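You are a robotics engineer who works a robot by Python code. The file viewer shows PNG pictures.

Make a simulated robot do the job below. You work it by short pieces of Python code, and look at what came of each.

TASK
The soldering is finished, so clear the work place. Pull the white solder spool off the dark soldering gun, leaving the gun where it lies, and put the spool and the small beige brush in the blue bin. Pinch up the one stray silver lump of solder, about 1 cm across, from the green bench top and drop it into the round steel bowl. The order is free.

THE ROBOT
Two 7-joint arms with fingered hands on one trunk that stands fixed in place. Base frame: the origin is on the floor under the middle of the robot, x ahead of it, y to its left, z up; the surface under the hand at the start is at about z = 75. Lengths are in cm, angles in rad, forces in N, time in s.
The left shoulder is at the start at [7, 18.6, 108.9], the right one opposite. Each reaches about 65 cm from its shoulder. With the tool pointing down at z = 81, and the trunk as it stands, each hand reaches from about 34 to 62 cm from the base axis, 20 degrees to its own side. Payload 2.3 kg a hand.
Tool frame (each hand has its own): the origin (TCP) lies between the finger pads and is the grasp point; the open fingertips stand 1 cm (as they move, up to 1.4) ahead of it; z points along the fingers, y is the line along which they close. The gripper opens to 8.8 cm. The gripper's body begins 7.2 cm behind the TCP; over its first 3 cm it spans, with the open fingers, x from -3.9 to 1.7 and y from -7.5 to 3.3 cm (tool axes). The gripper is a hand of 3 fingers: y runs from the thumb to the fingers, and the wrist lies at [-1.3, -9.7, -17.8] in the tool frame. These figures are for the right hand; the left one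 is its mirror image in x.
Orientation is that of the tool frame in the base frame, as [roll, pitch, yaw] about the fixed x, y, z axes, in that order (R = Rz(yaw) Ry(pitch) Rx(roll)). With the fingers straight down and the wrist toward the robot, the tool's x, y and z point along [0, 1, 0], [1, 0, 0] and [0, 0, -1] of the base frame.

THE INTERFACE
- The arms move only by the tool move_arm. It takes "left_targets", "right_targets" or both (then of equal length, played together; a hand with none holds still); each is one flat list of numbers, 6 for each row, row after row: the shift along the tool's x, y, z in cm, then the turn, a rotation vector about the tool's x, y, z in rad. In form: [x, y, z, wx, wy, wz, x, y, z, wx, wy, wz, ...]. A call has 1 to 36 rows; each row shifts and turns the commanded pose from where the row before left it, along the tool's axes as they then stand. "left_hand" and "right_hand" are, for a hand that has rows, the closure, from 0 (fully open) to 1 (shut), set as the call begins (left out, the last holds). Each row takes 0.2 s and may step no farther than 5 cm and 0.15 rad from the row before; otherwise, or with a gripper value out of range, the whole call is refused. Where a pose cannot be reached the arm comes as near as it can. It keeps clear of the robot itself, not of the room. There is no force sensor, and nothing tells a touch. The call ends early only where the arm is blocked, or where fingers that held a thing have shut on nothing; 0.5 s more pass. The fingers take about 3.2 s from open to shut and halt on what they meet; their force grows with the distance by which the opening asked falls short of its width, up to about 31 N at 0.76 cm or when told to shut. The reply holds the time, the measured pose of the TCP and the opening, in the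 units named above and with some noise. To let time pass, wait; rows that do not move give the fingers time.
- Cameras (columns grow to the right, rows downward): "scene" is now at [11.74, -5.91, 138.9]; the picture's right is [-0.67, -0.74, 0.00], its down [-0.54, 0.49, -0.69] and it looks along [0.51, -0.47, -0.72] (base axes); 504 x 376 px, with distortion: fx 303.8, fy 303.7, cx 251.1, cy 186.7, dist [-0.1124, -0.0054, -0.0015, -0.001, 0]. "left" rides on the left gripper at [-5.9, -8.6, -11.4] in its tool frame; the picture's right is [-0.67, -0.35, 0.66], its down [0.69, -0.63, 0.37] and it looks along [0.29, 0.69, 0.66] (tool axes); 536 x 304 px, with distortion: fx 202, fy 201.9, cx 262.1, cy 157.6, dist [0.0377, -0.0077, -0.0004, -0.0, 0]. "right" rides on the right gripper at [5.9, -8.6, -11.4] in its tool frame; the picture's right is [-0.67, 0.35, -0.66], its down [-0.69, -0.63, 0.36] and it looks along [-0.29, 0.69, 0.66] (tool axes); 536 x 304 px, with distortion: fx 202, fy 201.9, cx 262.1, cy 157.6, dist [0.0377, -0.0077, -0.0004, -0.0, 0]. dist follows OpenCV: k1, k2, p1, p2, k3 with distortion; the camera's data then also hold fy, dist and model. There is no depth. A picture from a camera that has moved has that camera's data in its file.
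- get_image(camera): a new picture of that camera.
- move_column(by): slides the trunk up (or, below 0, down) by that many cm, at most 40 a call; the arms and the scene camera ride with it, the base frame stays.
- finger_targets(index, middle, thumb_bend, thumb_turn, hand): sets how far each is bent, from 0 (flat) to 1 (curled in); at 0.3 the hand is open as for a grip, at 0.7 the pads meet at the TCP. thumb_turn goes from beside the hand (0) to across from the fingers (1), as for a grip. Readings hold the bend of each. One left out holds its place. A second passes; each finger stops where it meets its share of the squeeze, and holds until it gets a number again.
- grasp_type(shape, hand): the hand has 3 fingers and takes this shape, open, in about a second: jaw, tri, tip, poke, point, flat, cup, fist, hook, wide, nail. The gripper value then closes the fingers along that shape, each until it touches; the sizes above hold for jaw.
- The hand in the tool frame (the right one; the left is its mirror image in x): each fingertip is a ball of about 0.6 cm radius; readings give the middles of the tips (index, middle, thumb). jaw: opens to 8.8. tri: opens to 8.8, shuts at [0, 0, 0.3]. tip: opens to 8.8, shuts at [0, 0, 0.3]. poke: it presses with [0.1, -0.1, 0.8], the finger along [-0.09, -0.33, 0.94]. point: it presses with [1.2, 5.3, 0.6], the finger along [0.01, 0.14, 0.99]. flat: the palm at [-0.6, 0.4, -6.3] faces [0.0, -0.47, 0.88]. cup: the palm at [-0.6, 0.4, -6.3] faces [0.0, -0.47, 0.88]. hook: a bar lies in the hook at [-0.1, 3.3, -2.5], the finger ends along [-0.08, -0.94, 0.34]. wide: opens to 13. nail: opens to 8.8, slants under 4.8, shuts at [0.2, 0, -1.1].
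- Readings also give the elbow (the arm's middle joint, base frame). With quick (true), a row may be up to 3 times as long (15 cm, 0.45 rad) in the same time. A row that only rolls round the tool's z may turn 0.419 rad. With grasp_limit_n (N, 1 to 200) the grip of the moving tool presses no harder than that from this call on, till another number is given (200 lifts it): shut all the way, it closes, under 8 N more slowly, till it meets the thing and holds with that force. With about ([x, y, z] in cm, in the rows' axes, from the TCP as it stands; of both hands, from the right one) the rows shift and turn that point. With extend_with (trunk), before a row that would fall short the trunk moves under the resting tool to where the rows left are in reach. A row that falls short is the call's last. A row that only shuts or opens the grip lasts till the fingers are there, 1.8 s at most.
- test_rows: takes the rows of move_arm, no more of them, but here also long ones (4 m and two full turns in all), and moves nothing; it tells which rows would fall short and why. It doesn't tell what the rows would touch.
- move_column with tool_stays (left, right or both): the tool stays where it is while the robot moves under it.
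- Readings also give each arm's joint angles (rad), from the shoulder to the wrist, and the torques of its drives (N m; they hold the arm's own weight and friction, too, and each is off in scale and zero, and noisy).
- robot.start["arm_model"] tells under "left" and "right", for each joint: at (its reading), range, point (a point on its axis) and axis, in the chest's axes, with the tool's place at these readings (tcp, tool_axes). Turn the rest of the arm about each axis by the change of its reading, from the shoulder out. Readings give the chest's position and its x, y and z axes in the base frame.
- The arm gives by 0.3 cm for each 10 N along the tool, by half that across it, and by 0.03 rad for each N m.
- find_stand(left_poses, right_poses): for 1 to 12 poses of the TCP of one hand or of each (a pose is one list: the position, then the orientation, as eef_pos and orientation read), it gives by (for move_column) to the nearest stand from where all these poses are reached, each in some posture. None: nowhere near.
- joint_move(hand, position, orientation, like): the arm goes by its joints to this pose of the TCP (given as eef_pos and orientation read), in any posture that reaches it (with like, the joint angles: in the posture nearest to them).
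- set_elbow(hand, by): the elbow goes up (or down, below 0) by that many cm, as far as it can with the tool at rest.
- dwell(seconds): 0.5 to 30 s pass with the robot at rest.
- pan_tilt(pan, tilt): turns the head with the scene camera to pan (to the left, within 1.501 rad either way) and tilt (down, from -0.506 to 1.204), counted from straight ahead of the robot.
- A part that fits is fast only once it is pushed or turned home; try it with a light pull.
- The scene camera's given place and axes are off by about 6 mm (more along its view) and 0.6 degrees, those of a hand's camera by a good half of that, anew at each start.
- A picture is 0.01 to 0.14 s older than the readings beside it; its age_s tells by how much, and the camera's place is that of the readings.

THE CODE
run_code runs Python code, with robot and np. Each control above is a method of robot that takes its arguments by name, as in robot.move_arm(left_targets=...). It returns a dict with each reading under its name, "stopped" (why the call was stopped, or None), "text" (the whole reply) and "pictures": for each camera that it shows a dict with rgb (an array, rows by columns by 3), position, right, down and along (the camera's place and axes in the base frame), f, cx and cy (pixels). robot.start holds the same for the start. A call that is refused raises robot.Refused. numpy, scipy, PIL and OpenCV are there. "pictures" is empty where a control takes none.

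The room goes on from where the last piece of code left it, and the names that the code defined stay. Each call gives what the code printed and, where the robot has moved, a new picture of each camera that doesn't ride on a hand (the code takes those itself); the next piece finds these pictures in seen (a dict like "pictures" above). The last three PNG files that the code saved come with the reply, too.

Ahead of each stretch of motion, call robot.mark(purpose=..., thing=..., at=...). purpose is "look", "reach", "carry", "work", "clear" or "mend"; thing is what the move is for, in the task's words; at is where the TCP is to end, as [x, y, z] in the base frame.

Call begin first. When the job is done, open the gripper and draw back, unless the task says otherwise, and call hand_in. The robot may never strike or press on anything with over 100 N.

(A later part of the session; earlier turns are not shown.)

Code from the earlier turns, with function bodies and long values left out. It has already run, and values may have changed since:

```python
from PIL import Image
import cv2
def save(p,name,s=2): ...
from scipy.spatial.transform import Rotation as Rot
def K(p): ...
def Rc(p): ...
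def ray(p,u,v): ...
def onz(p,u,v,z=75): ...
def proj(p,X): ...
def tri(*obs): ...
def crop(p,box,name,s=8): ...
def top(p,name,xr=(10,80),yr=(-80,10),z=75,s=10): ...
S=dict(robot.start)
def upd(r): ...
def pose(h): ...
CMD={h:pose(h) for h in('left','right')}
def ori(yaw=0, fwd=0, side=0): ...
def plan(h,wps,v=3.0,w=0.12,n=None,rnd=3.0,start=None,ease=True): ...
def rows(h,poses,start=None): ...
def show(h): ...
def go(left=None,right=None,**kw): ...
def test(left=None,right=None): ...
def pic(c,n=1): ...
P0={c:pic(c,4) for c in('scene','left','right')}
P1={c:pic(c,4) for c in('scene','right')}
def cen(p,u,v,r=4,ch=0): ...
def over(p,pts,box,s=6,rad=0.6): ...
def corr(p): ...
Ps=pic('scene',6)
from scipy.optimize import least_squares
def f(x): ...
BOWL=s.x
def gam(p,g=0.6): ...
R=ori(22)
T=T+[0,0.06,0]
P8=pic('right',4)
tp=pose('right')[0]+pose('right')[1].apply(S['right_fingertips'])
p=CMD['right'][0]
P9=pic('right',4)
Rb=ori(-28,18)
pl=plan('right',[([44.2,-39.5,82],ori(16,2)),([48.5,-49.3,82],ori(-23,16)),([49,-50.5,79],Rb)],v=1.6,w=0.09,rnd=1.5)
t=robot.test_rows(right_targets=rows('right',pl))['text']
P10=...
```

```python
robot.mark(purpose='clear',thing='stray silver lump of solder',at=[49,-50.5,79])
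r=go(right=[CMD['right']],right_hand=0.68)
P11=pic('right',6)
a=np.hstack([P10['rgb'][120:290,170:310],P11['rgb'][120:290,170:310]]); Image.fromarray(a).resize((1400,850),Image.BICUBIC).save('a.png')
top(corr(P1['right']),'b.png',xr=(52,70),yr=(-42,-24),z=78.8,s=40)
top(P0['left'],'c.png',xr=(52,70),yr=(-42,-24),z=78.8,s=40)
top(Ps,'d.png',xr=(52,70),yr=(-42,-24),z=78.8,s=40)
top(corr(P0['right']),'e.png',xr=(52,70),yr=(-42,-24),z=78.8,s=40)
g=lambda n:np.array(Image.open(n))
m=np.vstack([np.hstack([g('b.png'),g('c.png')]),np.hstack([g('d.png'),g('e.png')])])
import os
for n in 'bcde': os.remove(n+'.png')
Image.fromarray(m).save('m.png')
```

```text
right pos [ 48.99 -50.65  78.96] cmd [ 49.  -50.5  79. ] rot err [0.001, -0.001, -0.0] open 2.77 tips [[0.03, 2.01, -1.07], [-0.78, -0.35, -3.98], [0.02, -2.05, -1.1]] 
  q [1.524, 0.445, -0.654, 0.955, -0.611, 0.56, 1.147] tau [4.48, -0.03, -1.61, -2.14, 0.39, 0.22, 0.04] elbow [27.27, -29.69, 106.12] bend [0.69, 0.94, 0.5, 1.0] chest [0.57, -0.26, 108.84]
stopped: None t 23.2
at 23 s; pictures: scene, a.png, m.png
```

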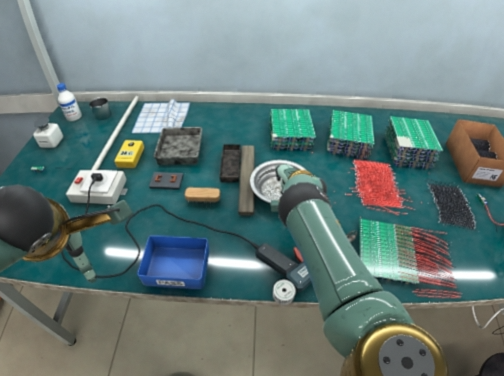

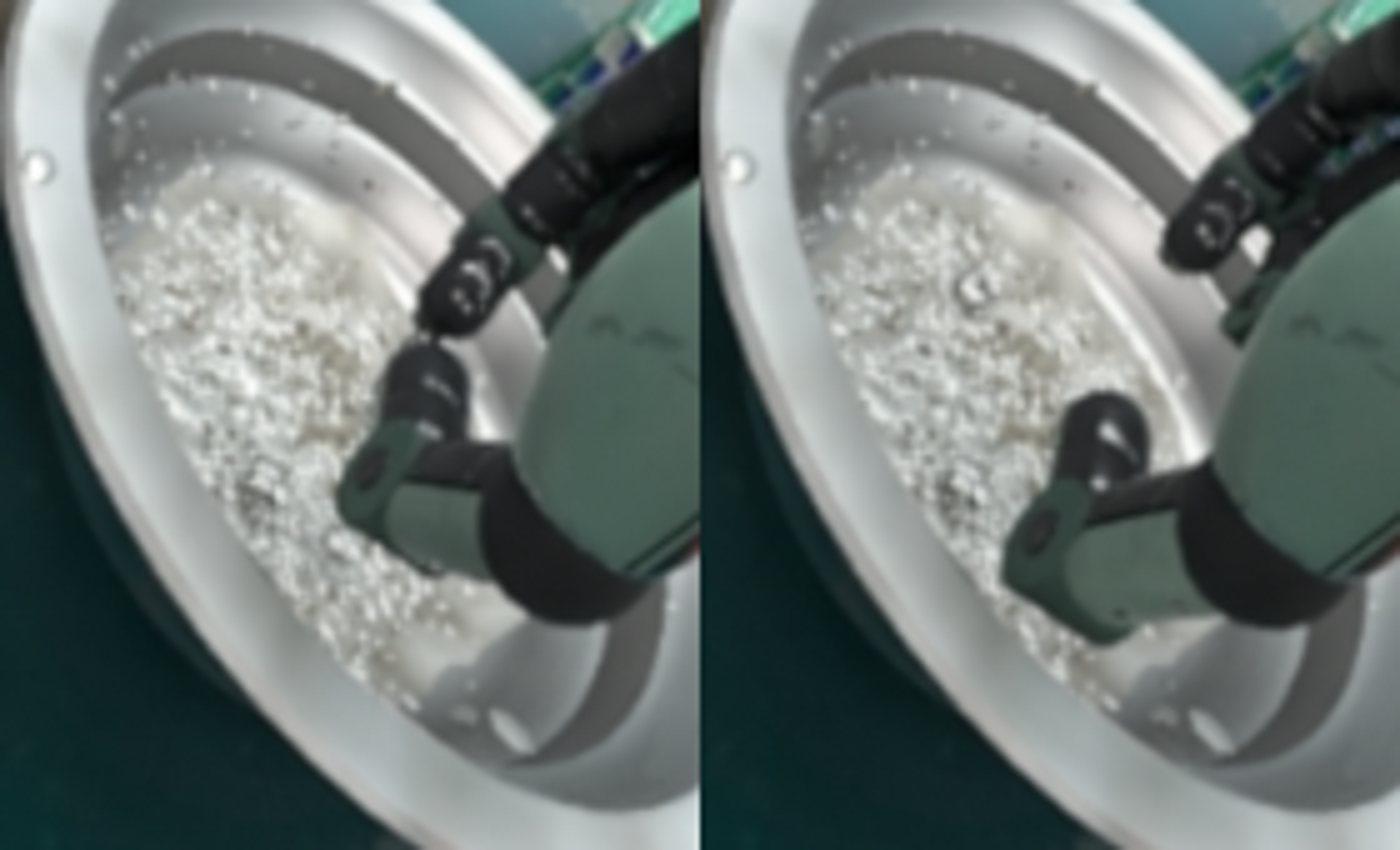

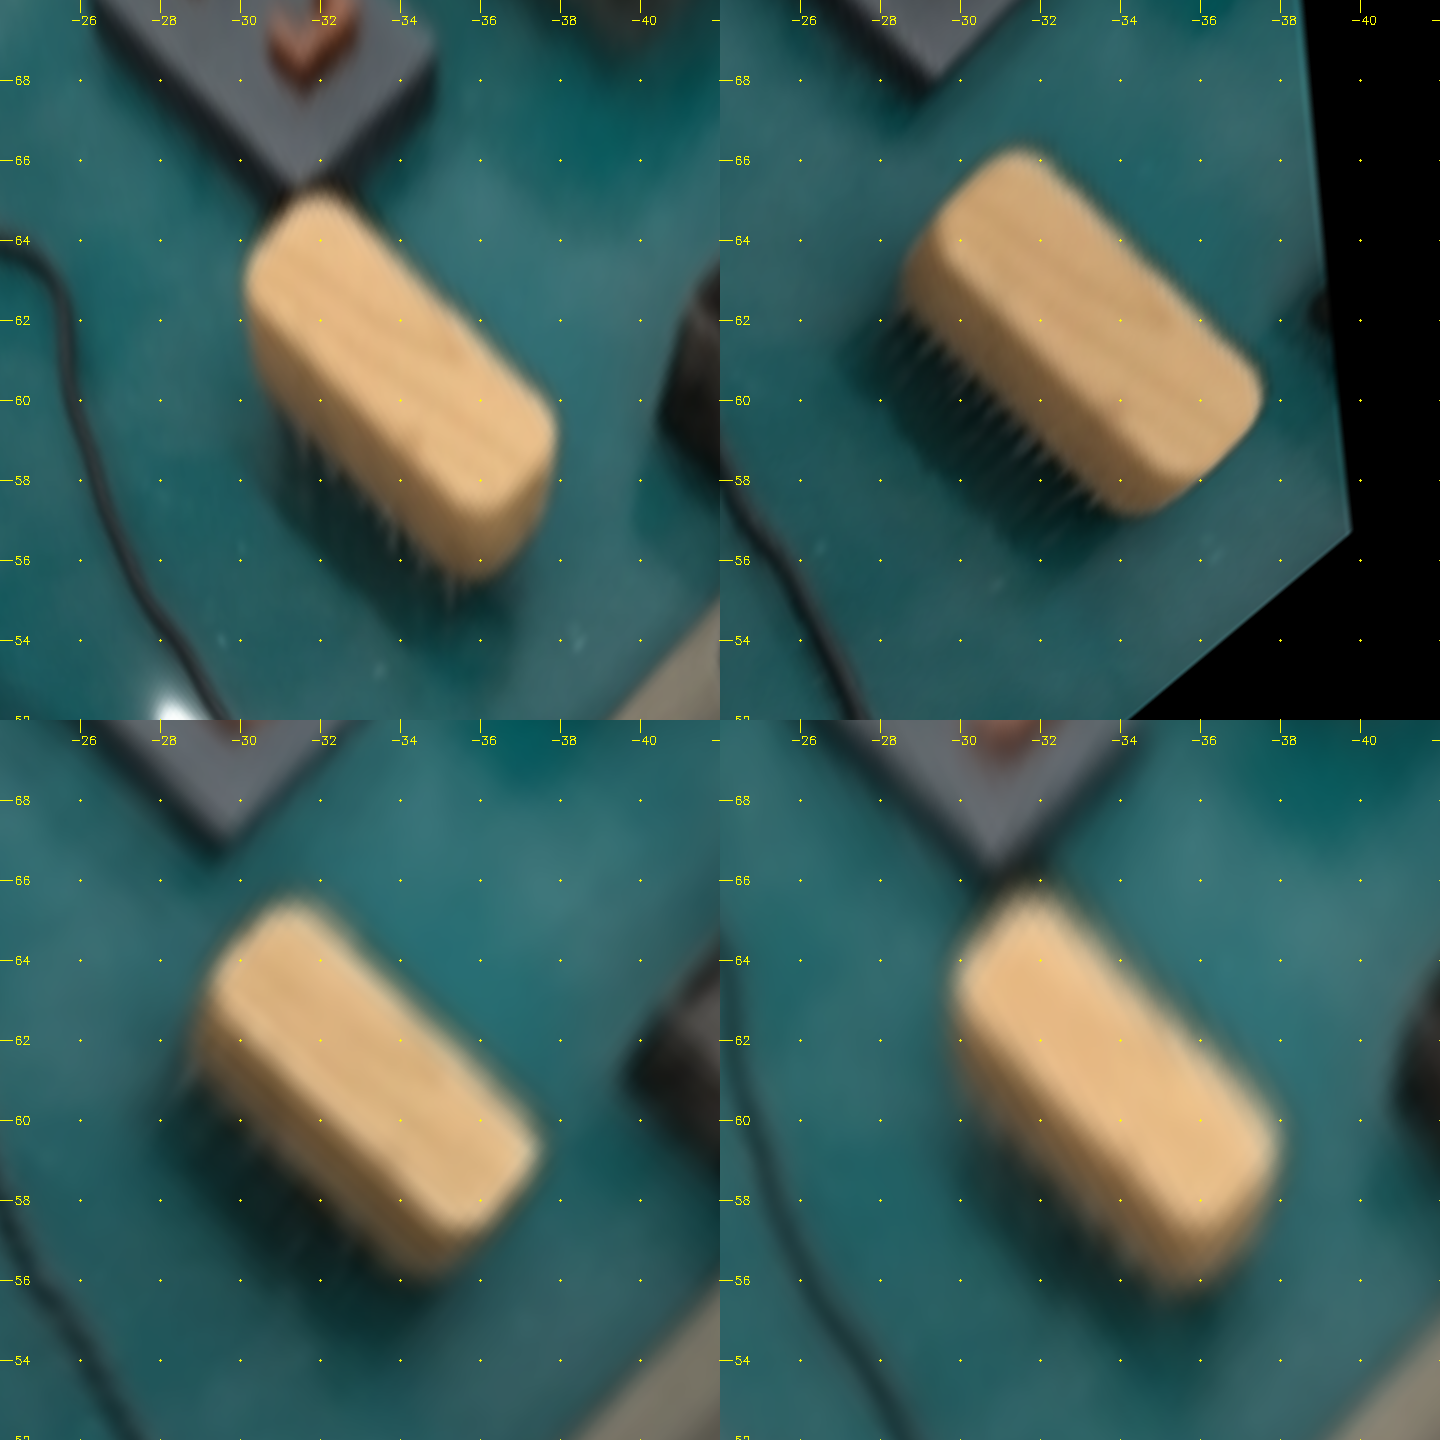

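```python
def P6d(p,R): return [float(x) for x in list(p)+list(R.as_euler('xyz'))]
def fs(h,*ps):
    r=robot.find_stand(**{h+'_poses':[P6d(*p) for p in ps]}); return r
r=fs('right',([61.4,-33.9,77.5],ori(-44,15,15))); print({k:v for k,v in r.items() if k!='pictures'})
for yaw in(0,-20,-35,-50):
    for fwd in(0,20):
        print(yaw,fwd,[(side,fs('left',([28.3,-30.3,77.5],ori(yaw,fwd,side)),([28.3,-30.3,81.5],ori(yaw,fwd,side))).get('by')) for side in(-30,-45,-60,-75)])
Ps2=pic('scene',10); crop(Ps2,(245,230,325,310),'a.png',12)
top(corr(P0['right']),'b.png',xr=(20,44),yr=(-50,-24),z=78.3,s=40)
top(Ps2,'c.png',xr=(20,44),yr=(-50,-24),z=78.3,s=40)
```

```text
{'stopped': None, 'text': 'by: -20.0', 'by': -20.0}
0 0 [(-30, None), (-45, None), (-60, None), (-75, None)]
0 20 [(-30, None), (-45, None), (-60, None), (-75, None)]
-20 0 [(-30, None), (-45, None), (-60, -10.0), (-75, -10.0)]
-20 20 [(-30, None), (-45, None), (-60, -10.0), (-75, -40.0)]
-35 0 [(-30, None), (-45, None), (-60, -10.0), (-75, -10.0)]
-35 20 [(-30, None), (-45, -10.0), (-60, -10.0), (-75, -40.0)]
-50 0 [(-30, None), (-45, None), (-60, None), (-75, None)]
-50 20 [(-30, -10.0), (-45, -10.0), (-60, None), (-75, None)]
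at 23 s; pictures: scene, a.png, b.png, c.png
```

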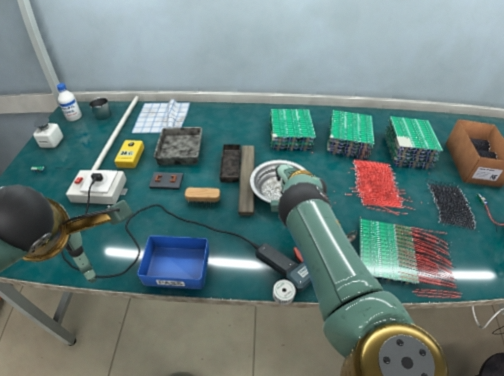

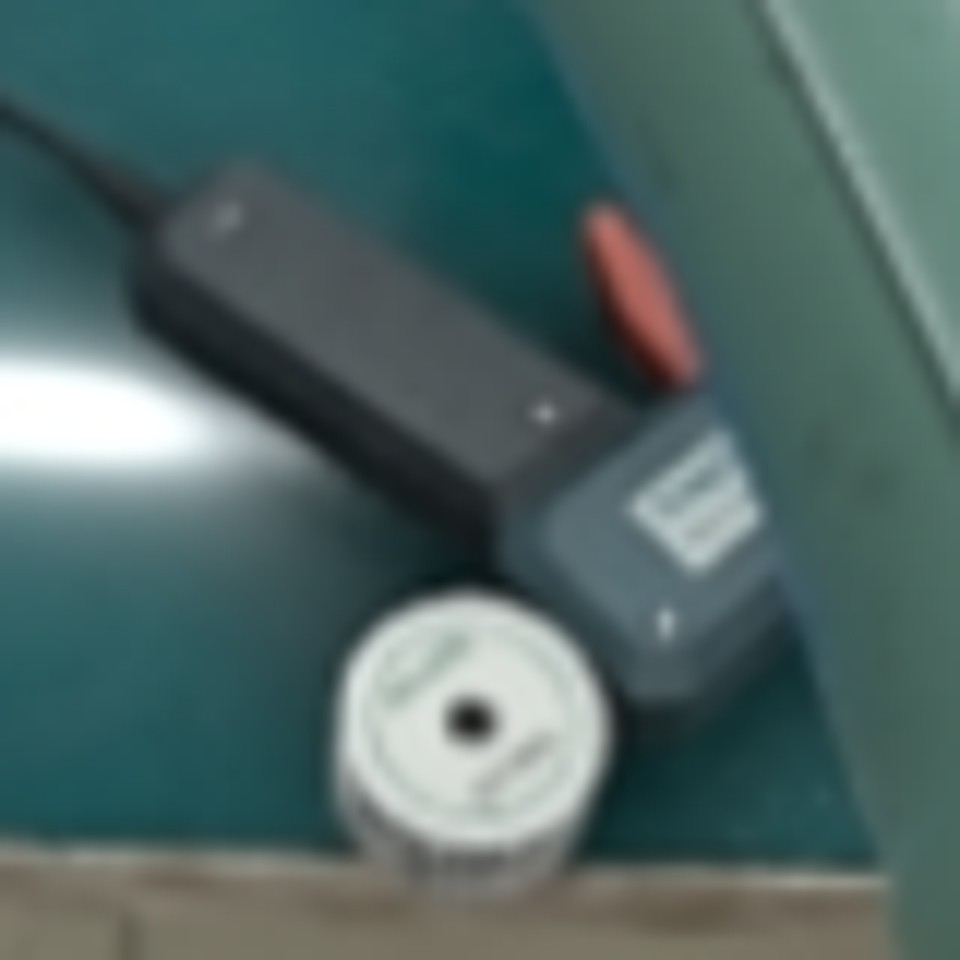

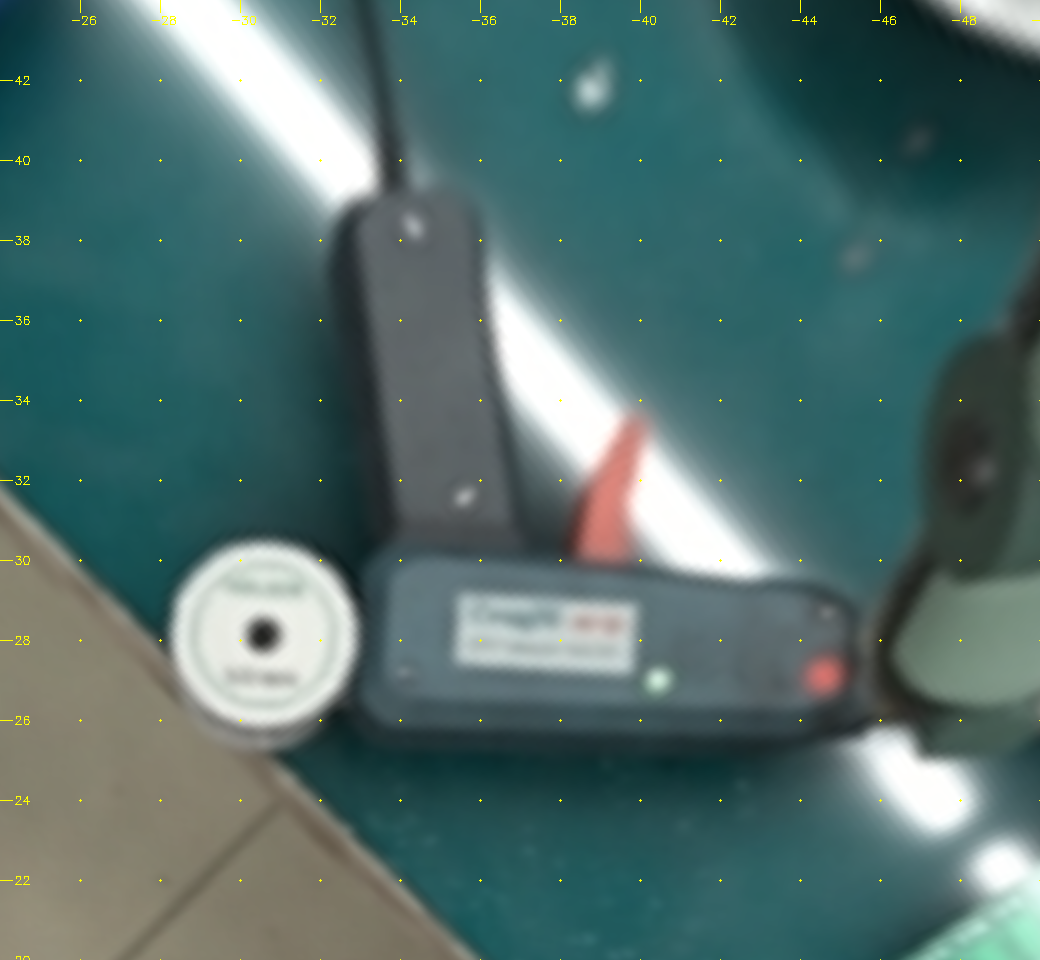

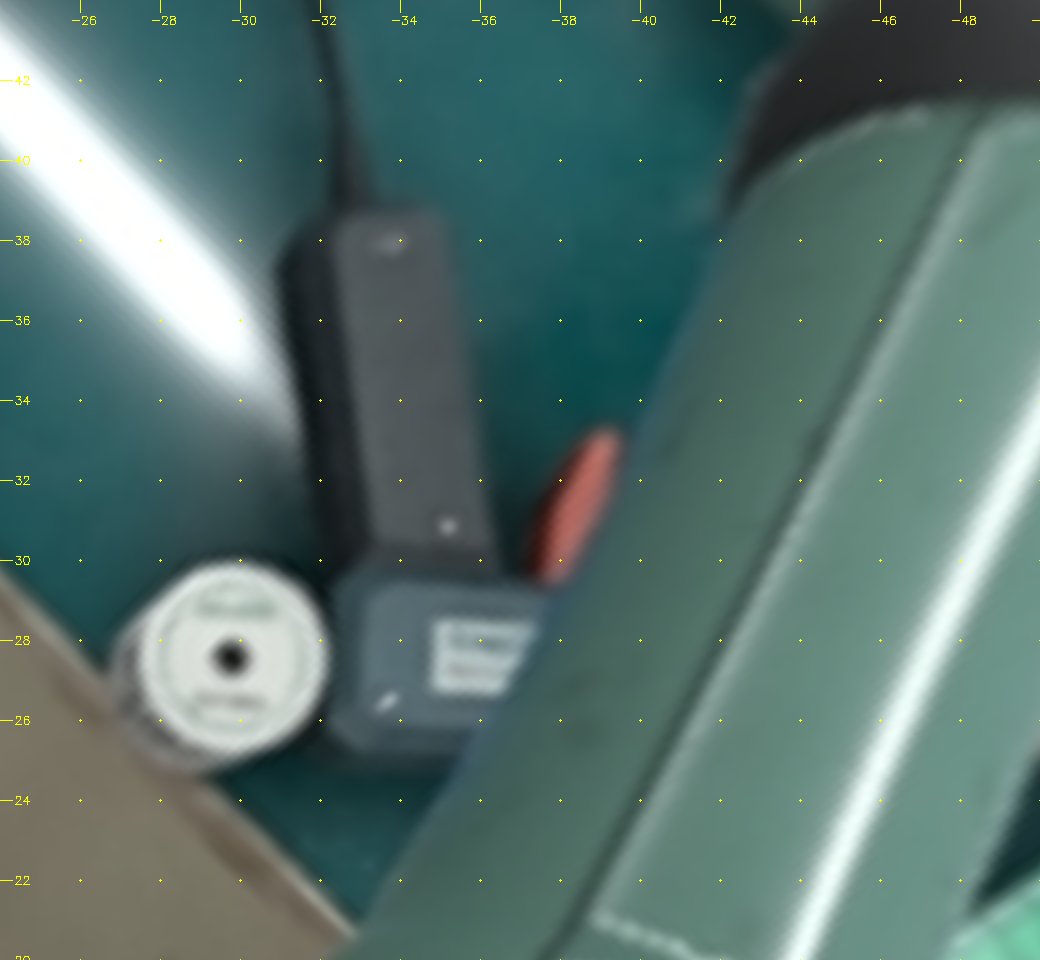

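```python
AM=robot.start['arm_model']
CH0=np.array([0.5,-0.2,108.85]); CR=np.array(robot.start['chest axes']).T
def fk(h,q,dz=0,full=False):
    m=AM[h]; Rm=np.eye(3); t=np.zeros(3); pts=[]; axs=[]
    for i in range(7):
        a=np.array(m['axis'][i]); a=a/np.linalg.norm(a); p=np.array(m['point'][i]); pts.append(Rm@p+t); axs.append(Rm@a)
        Ri=Rot.from_rotvec(a*(q[i]-m['at'][i])).as_matrix(); t=t+Rm@(p-Ri@p); Rm=Rm@Ri
    o=CH0+[0,0,dz]; P_=o+CR@(Rm@m['tcp']+t); R_=CR@Rm@np.array(m['tool_axes']).T
    if full: return P_,R_,o+np.array(pts)@CR.T,np.array(axs)@CR.T
    return P_,R_
def ik(h,p,R,dz,q0=None):
    rg=np.array(AM[h]['range']); q0=np.clip(np.array(S[h+'_joint angles'] if q0 is None else q0),rg[:,0]+.01,rg[:,1]-.01)
    def f(q):
        P_,R_=fk(h,q,dz); mg=np.minimum(q-rg[:,0],rg[:,1]-q)
        return np.r_[P_-p,20*Rot.from_matrix(R.as_matrix().T@R_).as_rotvec(),0.5*np.clip(0.35-mg,0,None),0.02*(q-q0)]
    s=least_squares(f,q0,bounds=(rg[:,0],rg[:,1]),max_nfev=60); return s.x,np.linalg.norm(s.fun[:6])
print(fk('right',S['right_joint angles'])[0],S['right_eef_pos'])
for dz in(-10,-14,-18):
    print('dz',dz)
    for o in[(-44,15,15),(-44,15,25),(-44,20,20),(-44,10,30)]:
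        q,e=ik('right',[61.4,-33.9,77.7],ori(*o),dz); print(' brush',o,q,round(e,2))
    for o in[(-10,10,-60),(-10,10,-70),(-15,10,-60),(-20,10,-55),(-20,0,-60),(-20,10,-65)]:
        q,e=ik('left',[28.1,-30.1,77.2],ori(*o),dz); print(' spool',o,q,round(e,2),fk('left',q,dz,True)[2][[3,5]].round(0).tolist())
```

```text
[ 48.61 -50.37  79.2 ] [48.99, -50.65, 78.96]
dz -10
 brush (-44, 15, 15) [ 1.76  0.1  -0.38  0.81 -0.46 -0.1   1.25] 0.0
 brush (-44, 15, 25) [ 1.79  0.17 -0.34  0.93 -0.51  0.14  1.32] 0.0
 brush (-44, 20, 20) [ 1.72 -0.01 -0.62  0.97 -0.28  0.17  1.35] 0.0
 brush (-44, 10, 30) [ 1.8   0.4   0.05  0.85 -0.68  0.03  1.14] 0.0
 spool (-10, 10, -60) [ 0.71 -0.34  1.56  1.36 -0.32  0.78 -0.94] 0.0 [[21.0, 9.0, 83.0], [20.0, -12.0, 83.0]]
 spool (-10, 10, -70) [ 0.64 -0.29  1.57  1.3  -0.59  0.58 -0.64] 0.0 [[20.0, 10.0, 82.0], [21.0, -11.0, 80.0]]
 spool (-15, 10, -60) [ 0.76 -0.31  1.57  1.36 -0.23  0.67 -0.99] 0.0 [[22.0, 9.0, 83.0], [22.0, -12.0, 83.0]]
 spool (-20, 10, -55) [ 0.84 -0.31  1.57  1.36 -0.03  0.66 -1.15] 0.0 [[23.0, 9.0, 85.0], [23.0, -12.0, 85.0]]
 spool (-20, 0, -60) [ 0.9  -0.3   1.57  1.32  0.19  0.6  -1.11] 0.0 [[24.0, 10.0, 86.0], [24.0, -12.0, 85.0]]
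 spool (-20, 10, -65) [ 0.77 -0.27  1.58  1.3  -0.23  0.44 -0.95] 0.0 [[22.0, 10.0, 83.0], [24.0, -11.0, 82.0]]
dz -14
 brush (-44, 15, 15) [ 1.9   0.12 -0.32  0.89 -0.48 -0.16  1.17] 0.0
 brush (-44, 15, 25) [ 1.94  0.21 -0.26  1.   -0.57  0.07  1.25] 0.0
 brush (-44, 20, 20) [ 1.88  0.01 -0.54  1.05 -0.4   0.13  1.34] 0.0
 brush (-44, 10, 30) [ 1.94  0.41  0.05  0.94 -0.63 -0.04  1.05] 0.0
 spool (-10, 10, -60) [ 0.85 -0.35  1.56  1.48 -0.17  0.91 -0.94] 0.0 [[23.0, 9.0, 81.0], [20.0, -12.0, 83.0]]
 spool (-10, 10, -70) [ 0.76 -0.29  1.57  1.45 -0.39  0.71 -0.74] 0.0 [[22.0, 10.0, 79.0], [21.0, -11.0, 80.0]]
 spool (-15, 10, -60) [ 0.91 -0.31  1.57  1.48 -0.08  0.79 -0.98] 0.0 [[24.0, 9.0, 82.0], [22.0, -12.0, 83.0]]
 spool (-20, 10, -55) [ 1.   -0.32  1.57  1.46  0.1   0.77 -1.11] 0.0 [[25.0, 9.0, 83.0], [23.0, -12.0, 85.0]]
 spool (-20, 0, -60) [ 1.06 -0.3   1.57  1.43  0.29  0.7  -1.04] 0.0 [[26.0, 10.0, 84.0], [24.0, -12.0, 85.0]]
 spool (-20, 10, -65) [ 0.9  -0.26  1.58  1.43 -0.08  0.57 -0.96] 0.0 [[24.0, 10.0, 82.0], [24.0, -11.0, 82.0]]
dz -18
 brush (-44, 15, 15) [ 2.02  0.17 -0.21  0.9  -0.6  -0.25  1.16] 0.0
 brush (-44, 15, 25) [ 2.07  0.25 -0.19  1.03 -0.58 -0.03  1.15] 0.0
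 brush (-44, 20, 20) [ 2.03  0.05 -0.44  1.08 -0.49  0.05  1.28] 0.0
 brush (-44, 10, 30) [ 2.06  0.44  0.09  0.96 -0.68 -0.14  1.04] 0.0
 spool (-10, 10, -60) [ 1.05 -0.37  1.56  1.57 -0.02  1.01 -0.88] 0.0 [[25.0, 8.0, 81.0], [20.0, -12.0, 83.0]]
 spool (-10, 10, -70) [ 0.92 -0.31  1.57  1.56 -0.23  0.83 -0.75] 0.0 [[24.0, 9.0, 78.0], [21.0, -11.0, 80.0]]
 spool (-15, 10, -60) [ 1.1  -0.33  1.57  1.56  0.06  0.89 -0.92] 0.0 [[26.0, 9.0, 81.0], [22.0, -12.0, 83.0]]
 spool (-20, 10, -55) [ 1.2  -0.33  1.57  1.53  0.23  0.85 -1.03] 0.0 [[27.0, 9.0, 83.0], [23.0, -12.0, 85.0]]
 spool (-20, 0, -60) [ 1.25 -0.31  1.57  1.5   0.41  0.75 -0.95] 0.0 [[27.0, 9.0, 84.0], [24.0, -12.0, 85.0]]
 spool (-20, 10, -65) [ 1.07 -0.27  1.57  1.53  0.04  0.67 -0.91] 0.0 [[26.0, 10.0, 81.0], [24.0, -11.0, 82.0]]
at 23 s; pictures: none, as the robot has not moved
```

```python
ims=[]
for p in(corr(P0['right']),P0['left'],Ps2,corr(P1['right'])):
    top(p,'t.png',xr=(38,62),yr=(-28,-4),z=80.5,s=30); ims.append(g('t.png'))
os.remove('t.png')
Image.fromarray(np.vstack([np.hstack(ims[:2]),np.hstack(ims[2:])])).save('m.png')
```

```text
at 23 s; pictures: m.png
```

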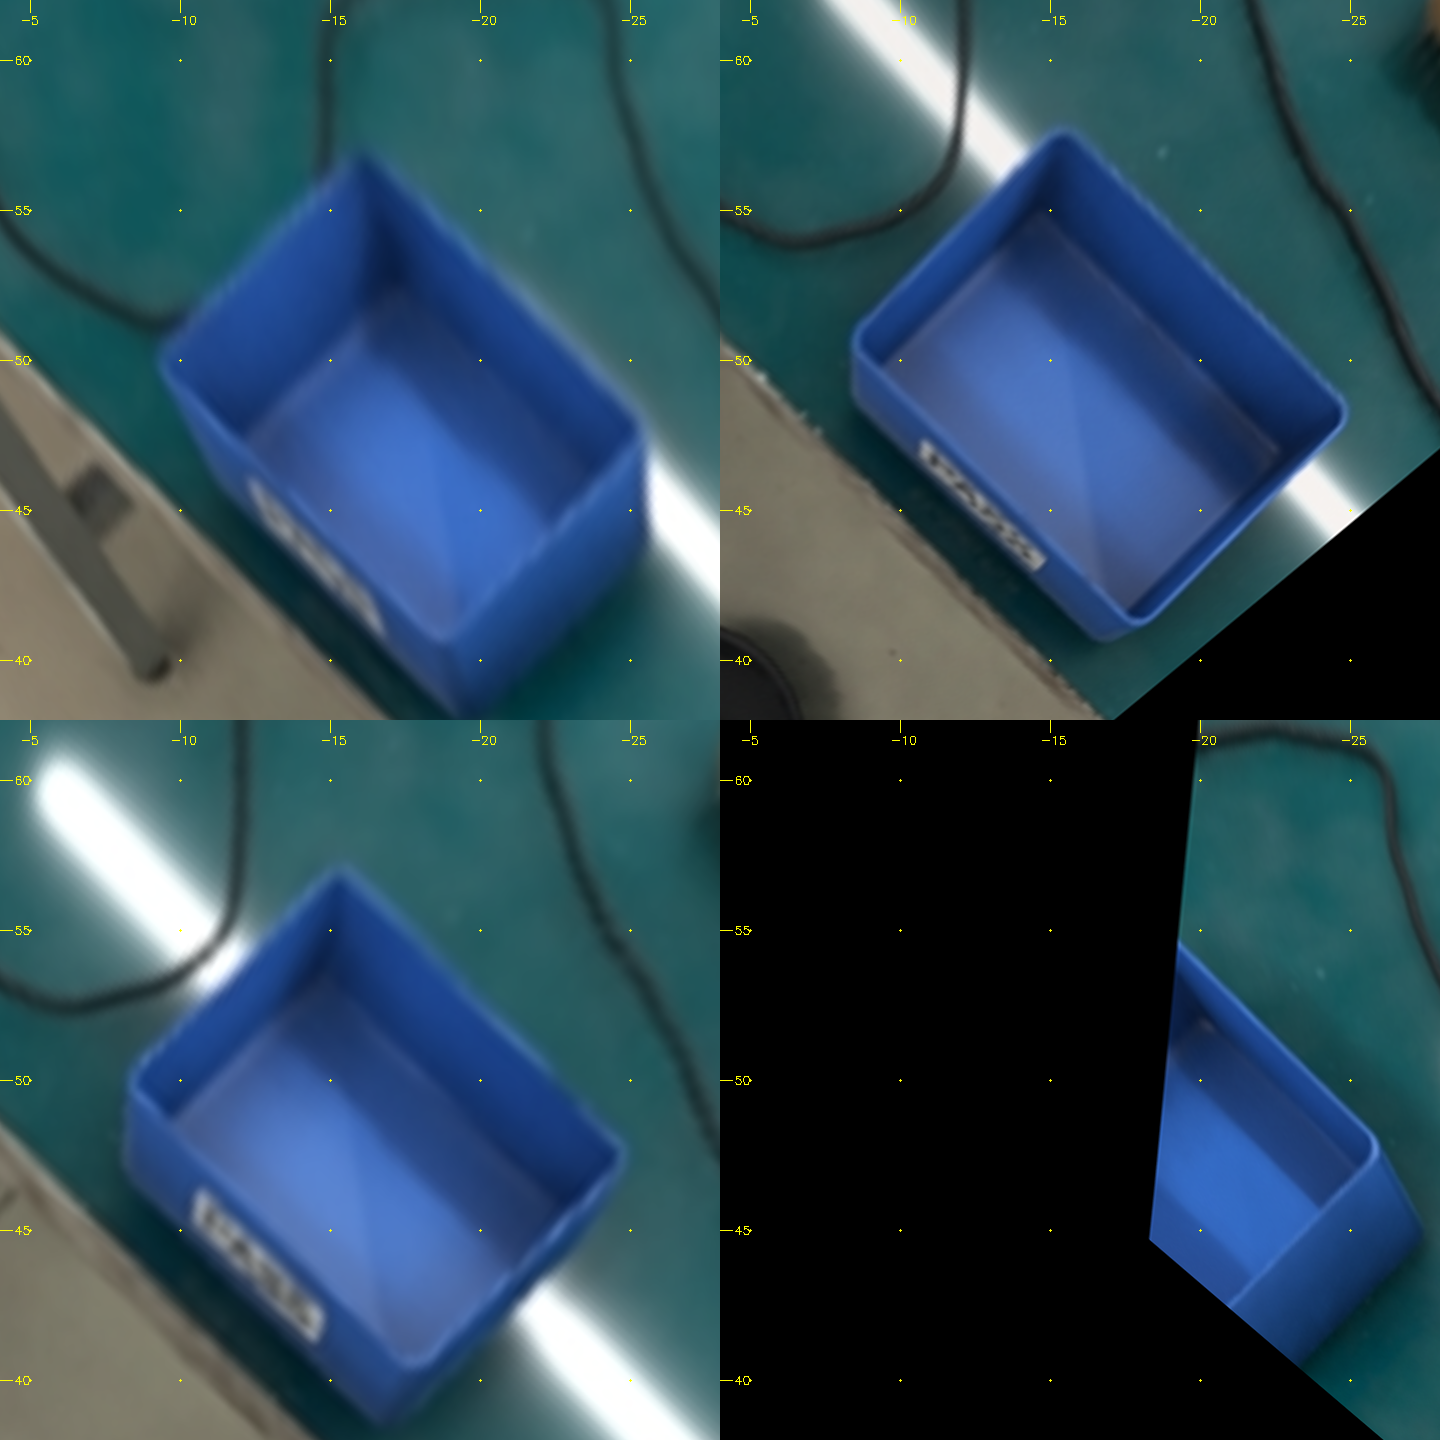

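```python
Rbr=ori(-44,12,25); B=np.array([61.4,-33.9,77.7])
hov=B+[-1.2,-0.6,6]
pl=plan('right',[([49.5,-49.8,83],ori(-29,18,2)),([55,-42,85],ori(-37,15,14)),(hov,Rbr)],v=3)
t=robot.test_rows(right_targets=rows('right',pl))['text']; print(len(pl),t)
if t.startswith('every row'):
    robot.mark(purpose='reach',thing='small beige brush',at=B.tolist())
    r=go(right=pl,right_hand=0.3,grasp_limit_n=15)
    upd(robot.grasp_type(shape='jaw',hand='right'))
    r=upd(robot.move_column(by=-11,tool_stays='right')); print(r['stopped']); CMD['left']=pose('left'); show('right'); show('left')
    P12=pic('right',6); save(P12,'a.png'); top(corr(P12),'b.png',xr=(52,70),yr=(-42,-24),z=78.7,s=40)
```

```text
10 every row is in reach
right fingertips at the last pose, as now bent (base frame): [[61.1, -35.9, 85.1], [57.8, -35.4, 86.8], [58.3, -33.1, 84.2]]
right pos [ 60.25 -34.47  83.74] cmd [ 60.2 -34.5  83.7] rot err [0.003, -0.002, 0.003] open 6.14 tips [[-0.04, 3.67, -0.36], [-0.78, -0.35, -3.98], [0.02, -3.69, -0.39]] 
  q [1.709, 0.169, -0.396, 0.934, -0.628, 0.208, 1.518] tau [5.75, -0.77, -1.02, -2.92, 0.23, 0.37, 0.02] elbow [29.39, -23.57, 109.65] bend [0.45, 0.93, 0.38, 1.0] chest [0.64, -0.05, 108.64]
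stopped: None t 26.2
None
right pos [ 59.99 -34.38  83.77] cmd [ 60.2 -34.5  83.7] rot err [0.005, -0.001, -0.001] open 8.55 tips [[0.48, 4.92, 0.24], [-0.92, 5.02, 0.26], [-0.04, -5.05, 0.09]] 
  q [2.128, 0.295, -0.159, 1.134, -0.785, -0.021, 1.307] tau [4.96, -1.03, -0.15, -4.07, -0.05, 0.48, 0.08] elbow [26.58, -25.97, 107.36] bend [0.31, 0.3, 0.33, 0.97] chest [0.6, -0.24, 97.88]
left pos [44.68 -2.73 91.76] cmd [44.68 -2.73 91.76] rot err [0.0, 0.0, 0.0] open 8.74 tips [[-0.49, 4.91, 0.22], [0.89, 4.98, 0.39], [0.03, -5.02, 0.04]] 
  q [2.372, 0.005, 1.045, 1.461, 1.803, 1.073, -1.785] tau [6.0, 1.33, 1.44, -2.15, -0.57, -0.21, 0.08] elbow [23.65, 16.66, 113.34] bend [0.3, 0.3, 0.3, 0.97] chest [0.6, -0.24, 97.88]
at 30 s; pictures: scene, a.png, b.png
```

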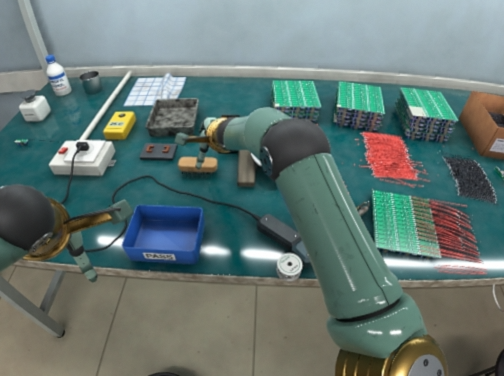

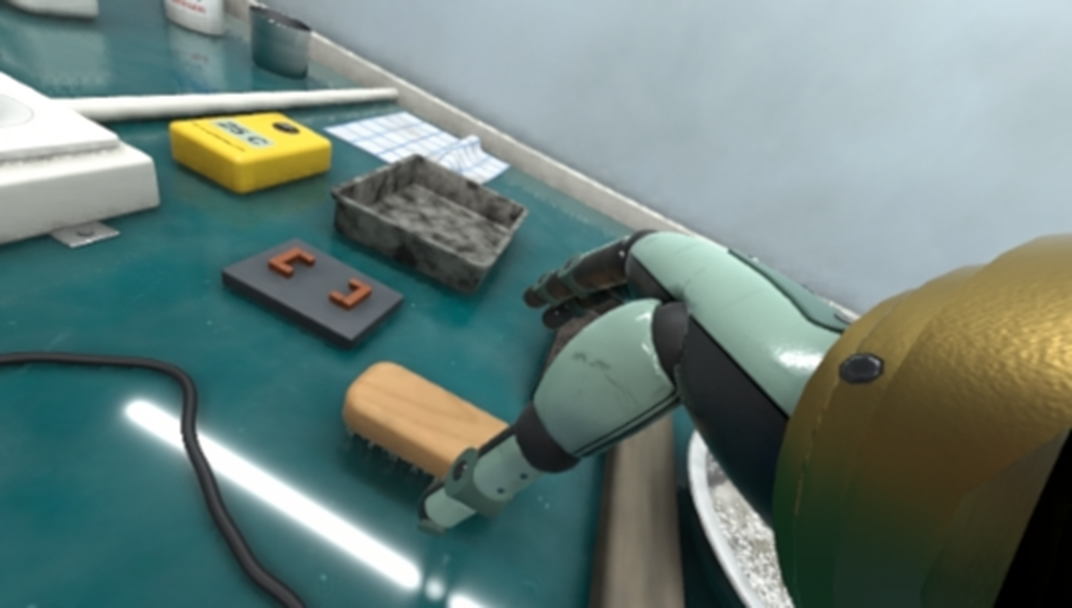

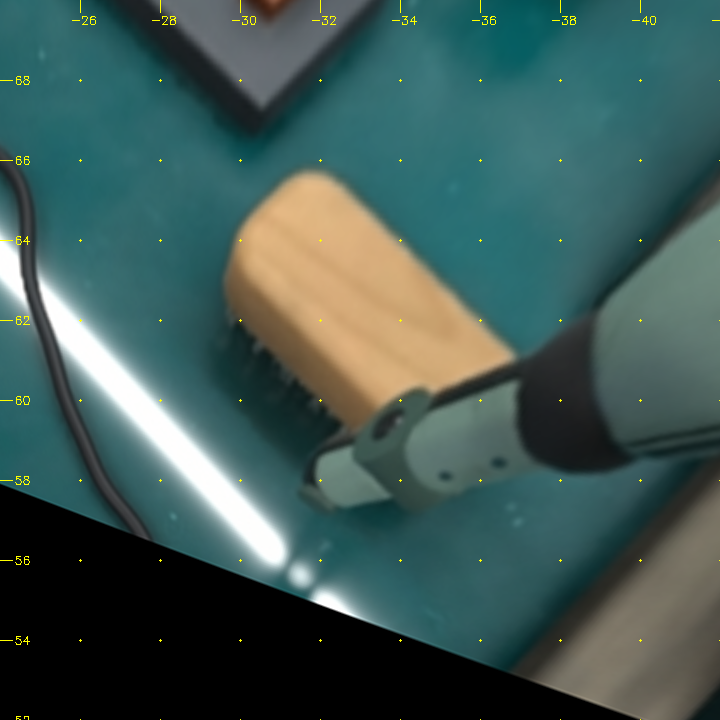

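```python
CMD['right']=(pose('right')[0],Rbr)
Rbr=ori(-44,8,23); B=np.array([61.7,-33.8,77.8])
pl=plan('right',[(B,Rbr)],v=2)
t=robot.test_rows(right_targets=rows('right',pl))['text']; print(len(pl),t)
if t.startswith('every row'):
    robot.mark(purpose='reach',thing='small beige brush',at=B.tolist())
    r=go(right=pl,right_hand=0.33)
    if not r['stopped'] and np.linalg.norm(pose('right')[0]-B)<0.6:
        r=go(right=[CMD['right']],right_hand=1.0,grasp_limit_n=12)
    P13=pic('right',4); save(P13,'a.png')
```

```text
6 every row is in reach
right fingertips at the last pose, as now bent (base frame): [[65.8, -36.8, 78.4], [65.1, -37.8, 77.8], [58.4, -30.4, 76.9]]
right pos [ 61.8  -33.87  77.75] cmd [ 61.7 -33.8  77.8] rot err [0.002, -0.001, 0.003] open 6.04 tips [[0.58, 3.54, 0.36], [-0.84, 3.52, 0.31], [0.0, -3.59, 0.38]] 
  q [1.82, 0.379, 0.138, 0.766, -0.792, -0.216, 1.145] tau [5.77, -0.39, 0.82, -3.44, -0.08, 0.48, 0.0] elbow [28.64, -26.45, 100.97] bend [0.43, 0.43, 0.42, 0.99] chest [0.63, -0.25, 97.89]
stopped: None t 31.0
right pos [ 61.82 -33.83  77.75] cmd [ 61.7 -33.8  77.8] rot err [0.001, 0.002, 0.004] open 3.02 tips [[0.61, 1.81, 0.32], [-0.85, 1.7, 0.22], [-0.03, -2.51, 0.3]] 
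  q [1.82, 0.379, 0.136, 0.768, -0.792, -0.215, 1.147] tau [5.87, -0.71, 0.61, -3.78, -0.06, 0.44, 0.06] elbow [28.27, -26.76, 101.22] bend [0.59, 0.59, 0.55, 1.0] chest [0.64, -0.26, 97.89]
stopped: None t 33.1
at 33 s; pictures: scene, a.png
```

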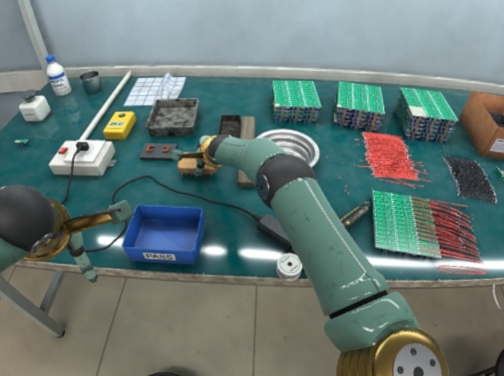

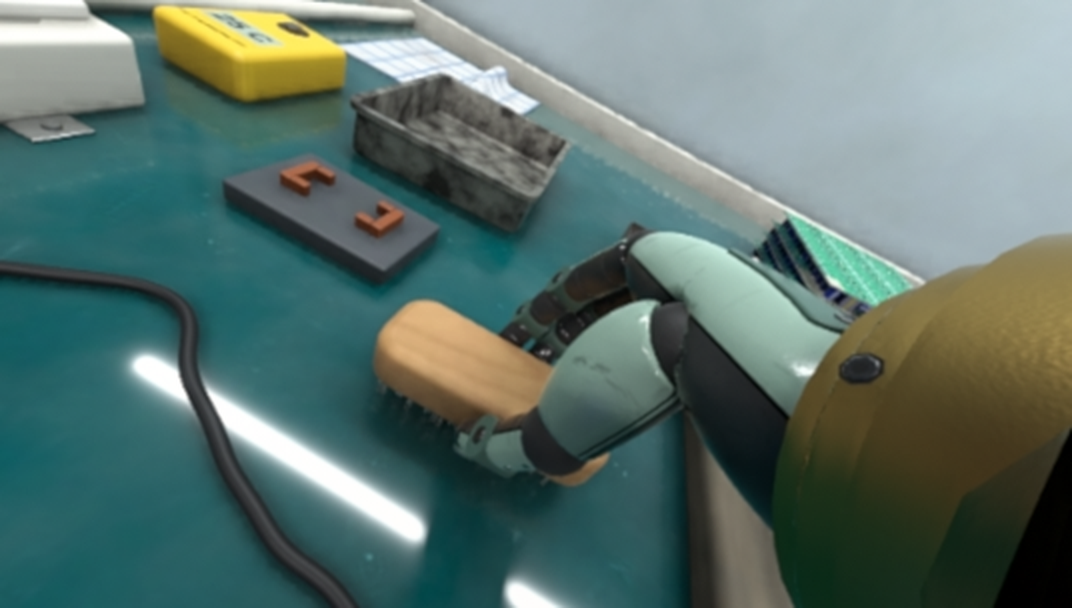

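```python
BIN=np.array([49.2,-17.0,0]); ea=np.array([1,1,0])/2**.5; ec=np.array([1,-1,0])/2**.5
Rpl=ori(5,8,23); TB=BIN+1.9*ea+[0.38,0.03,0]
Rsp=ori(-15,3,-60); SP=np.array([28.2,-30.3,77.2])
n=15
pr=plan('right',[(B+[-0.3,0.5,5],ori(-42,8,23)),([57,-26.5,85],ori(-22,8,23)),(TB+[0,0,84.3],Rpl)],v=2.5,n=n,rnd=2.5)
pL=plan('left',[([28.5,-16.5,84.5],ori(-15,3,-55))],n=n)
t=robot.test_rows(right_targets=rows('right',pr),left_targets=rows('left',pL))['text']; print(t)
t2=robot.test_rows(left_targets=rows('left',pL+plan('left',[(SP,Rsp),(SP+[0,0,4],Rsp)],start=pL[-1],rnd=0.01)))['text']; print(t2)
```

```text
every row is in reach
left fingertips at the last pose, as now bent (base frame): [[33.2, -18.1, 84.9], [33.5, -17.4, 83.7], [23.7, -15.2, 84.0]]
right fingertips at the last pose, as now bent (base frame): [[53.0, -14.8, 84.4], [53.1, -16.2, 83.8], [48.7, -15.8, 83.6]]
every row is in reach
left fingertips at the last pose, as now bent (base frame): [[32.9, -31.8, 81.6], [33.2, -31.3, 80.4], [23.5, -29.0, 80.7]]
at 33 s; pictures: scene
```

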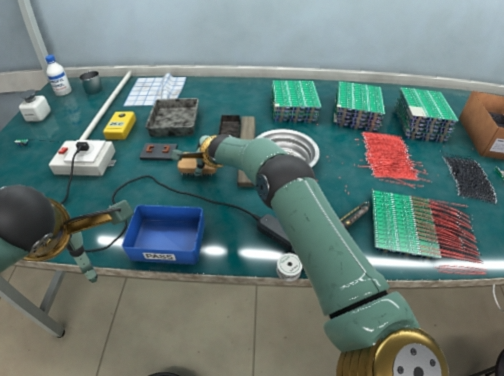

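```python
Ps3=pic('scene',8); PL1=pic('left',6)
robot.mark(purpose='carry',thing='small beige brush',at=(TB+[0,0,78.1]).tolist())
r=go(right=pr,left=pL,left_hand=0.2)
P14=pic('right',6); PL2=pic('left',8); Ps4=pic('scene',6); save(P14,'a.png'); save(PL2,'b.png'); save(Ps4,'c.png')
```

```text
left pos [ 28.52 -16.46  84.32] cmd [ 28.5 -16.5  84.5] rot err [-0.002, -0.001, 0.001] open 6.8 tips [[-0.52, 4.19, 0.28], [0.9, 4.12, 0.34], [0.08, -4.17, 0.12]] 
  q [1.73, 0.133, 1.21, 2.225, 0.197, 0.929, -0.3] tau [6.12, 0.22, 2.74, 0.31, -0.56, 0.18, 0.05] elbow [29.94, 19.3, 100.78] bend [0.38, 0.38, 0.4, 0.98] chest [0.57, -0.09, 97.95]
right pos [ 51.08 -15.74  84.11] cmd [ 50.92 -15.63  84.3 ] rot err [0.002, -0.001, 0.002] open 2.97 tips [[0.53, 1.89, 0.26], [-1.04, 1.74, 0.34], [0.07, -2.55, 0.27]] 
  q [2.293, 0.672, 0.482, 1.66, -1.014, -0.154, 0.559] tau [4.68, -1.23, 3.17, -2.24, 0.06, 0.65, 0.1] elbow [22.35, -31.93, 108.45] bend [0.59, 0.59, 0.55, 1.0] chest [0.57, -0.09, 97.95]
stopped: None t 37.2
at 37 s; pictures: scene, a.png, b.png, c.png
```

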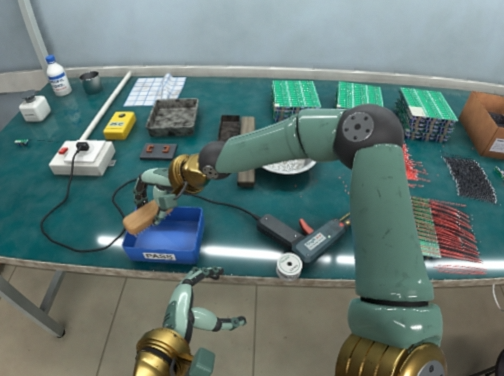

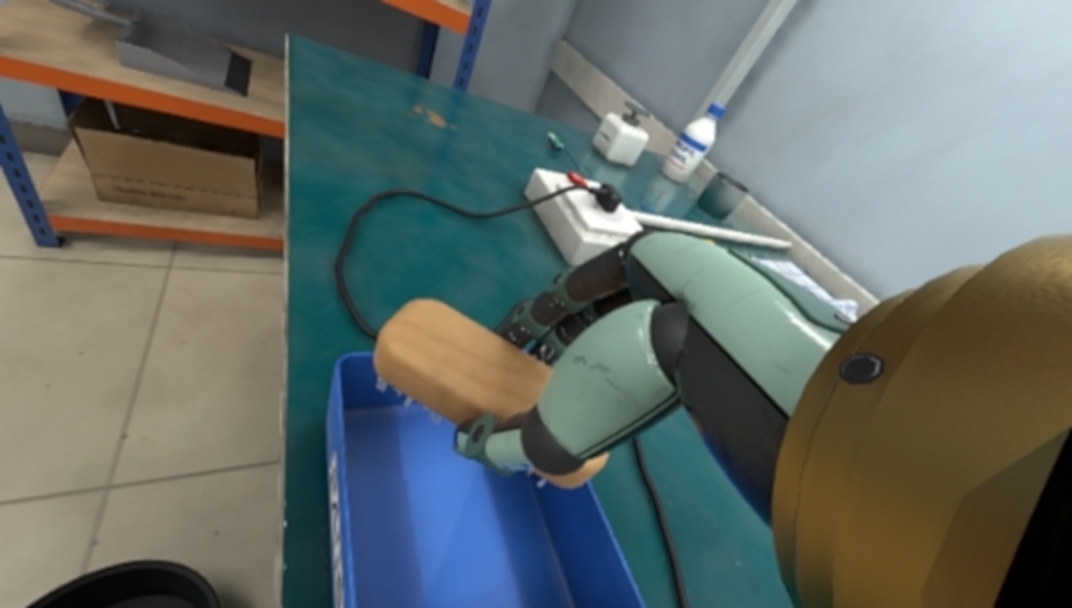

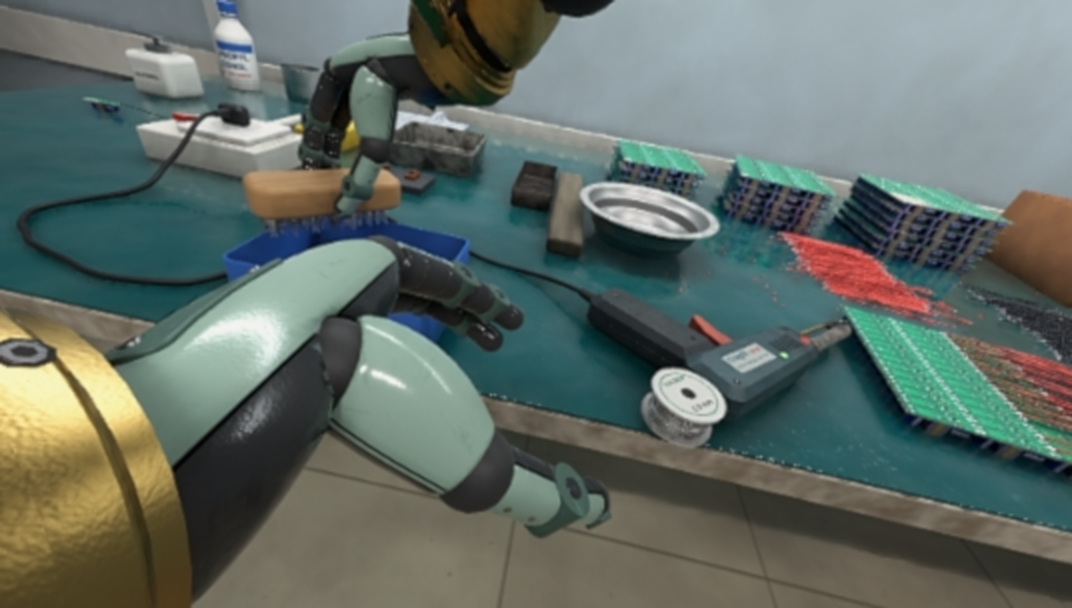

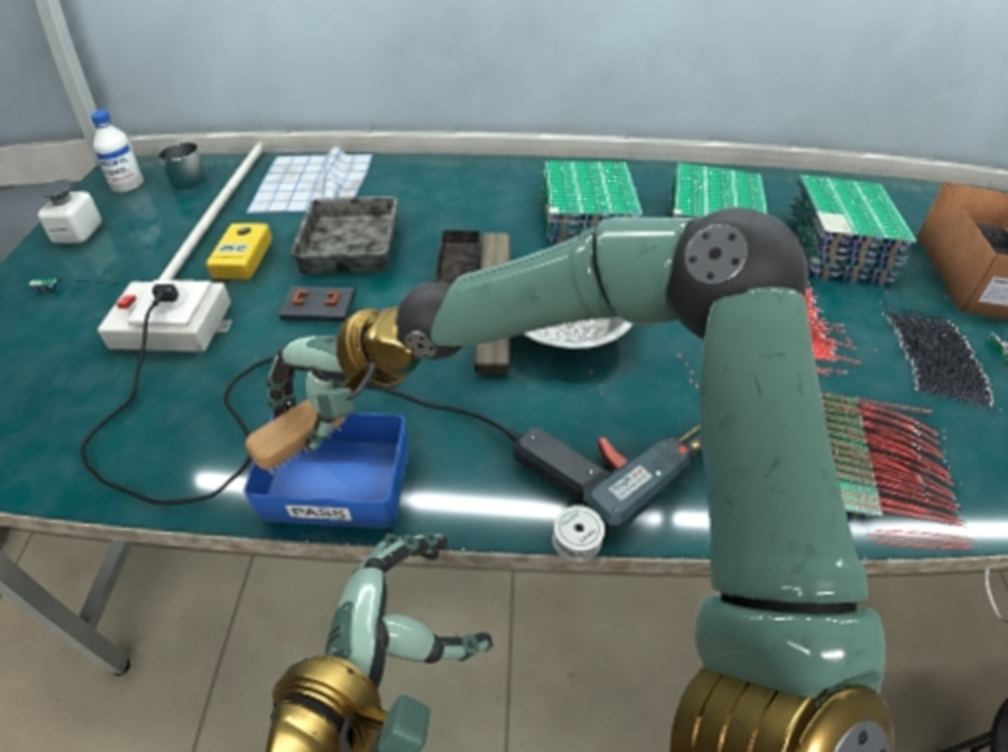

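```python
ims=[]
for p,z in((corr(P14),80.0),(corr(P14),85.1),(Ps4,80.0),(Ps4,85.1)):
    top(p,'t.png',xr=(38,62),yr=(-28,-4),z=z,s=30); im=g('t.png').copy()
    c=[BIN+a*ea+b*ec for a,b in((6.5,4.9),(6.5,-4.9),(-6.5,-4.9),(-6.5,4.9))]
    cv2.polylines(im,[np.array([[(-4-q[1])*30,(62-q[0])*30] for q in c],np.int32)],True,(255,0,0),1); ims.append(im)
os.remove('t.png')
Image.fromarray(np.vstack([np.hstack(ims[:2]),np.hstack(ims[2:])])).save('m.png')
crop(PL2,(290,135,430,235),'a.png',8)
```

```text
at 37 s; pictures: m.png, a.png
```

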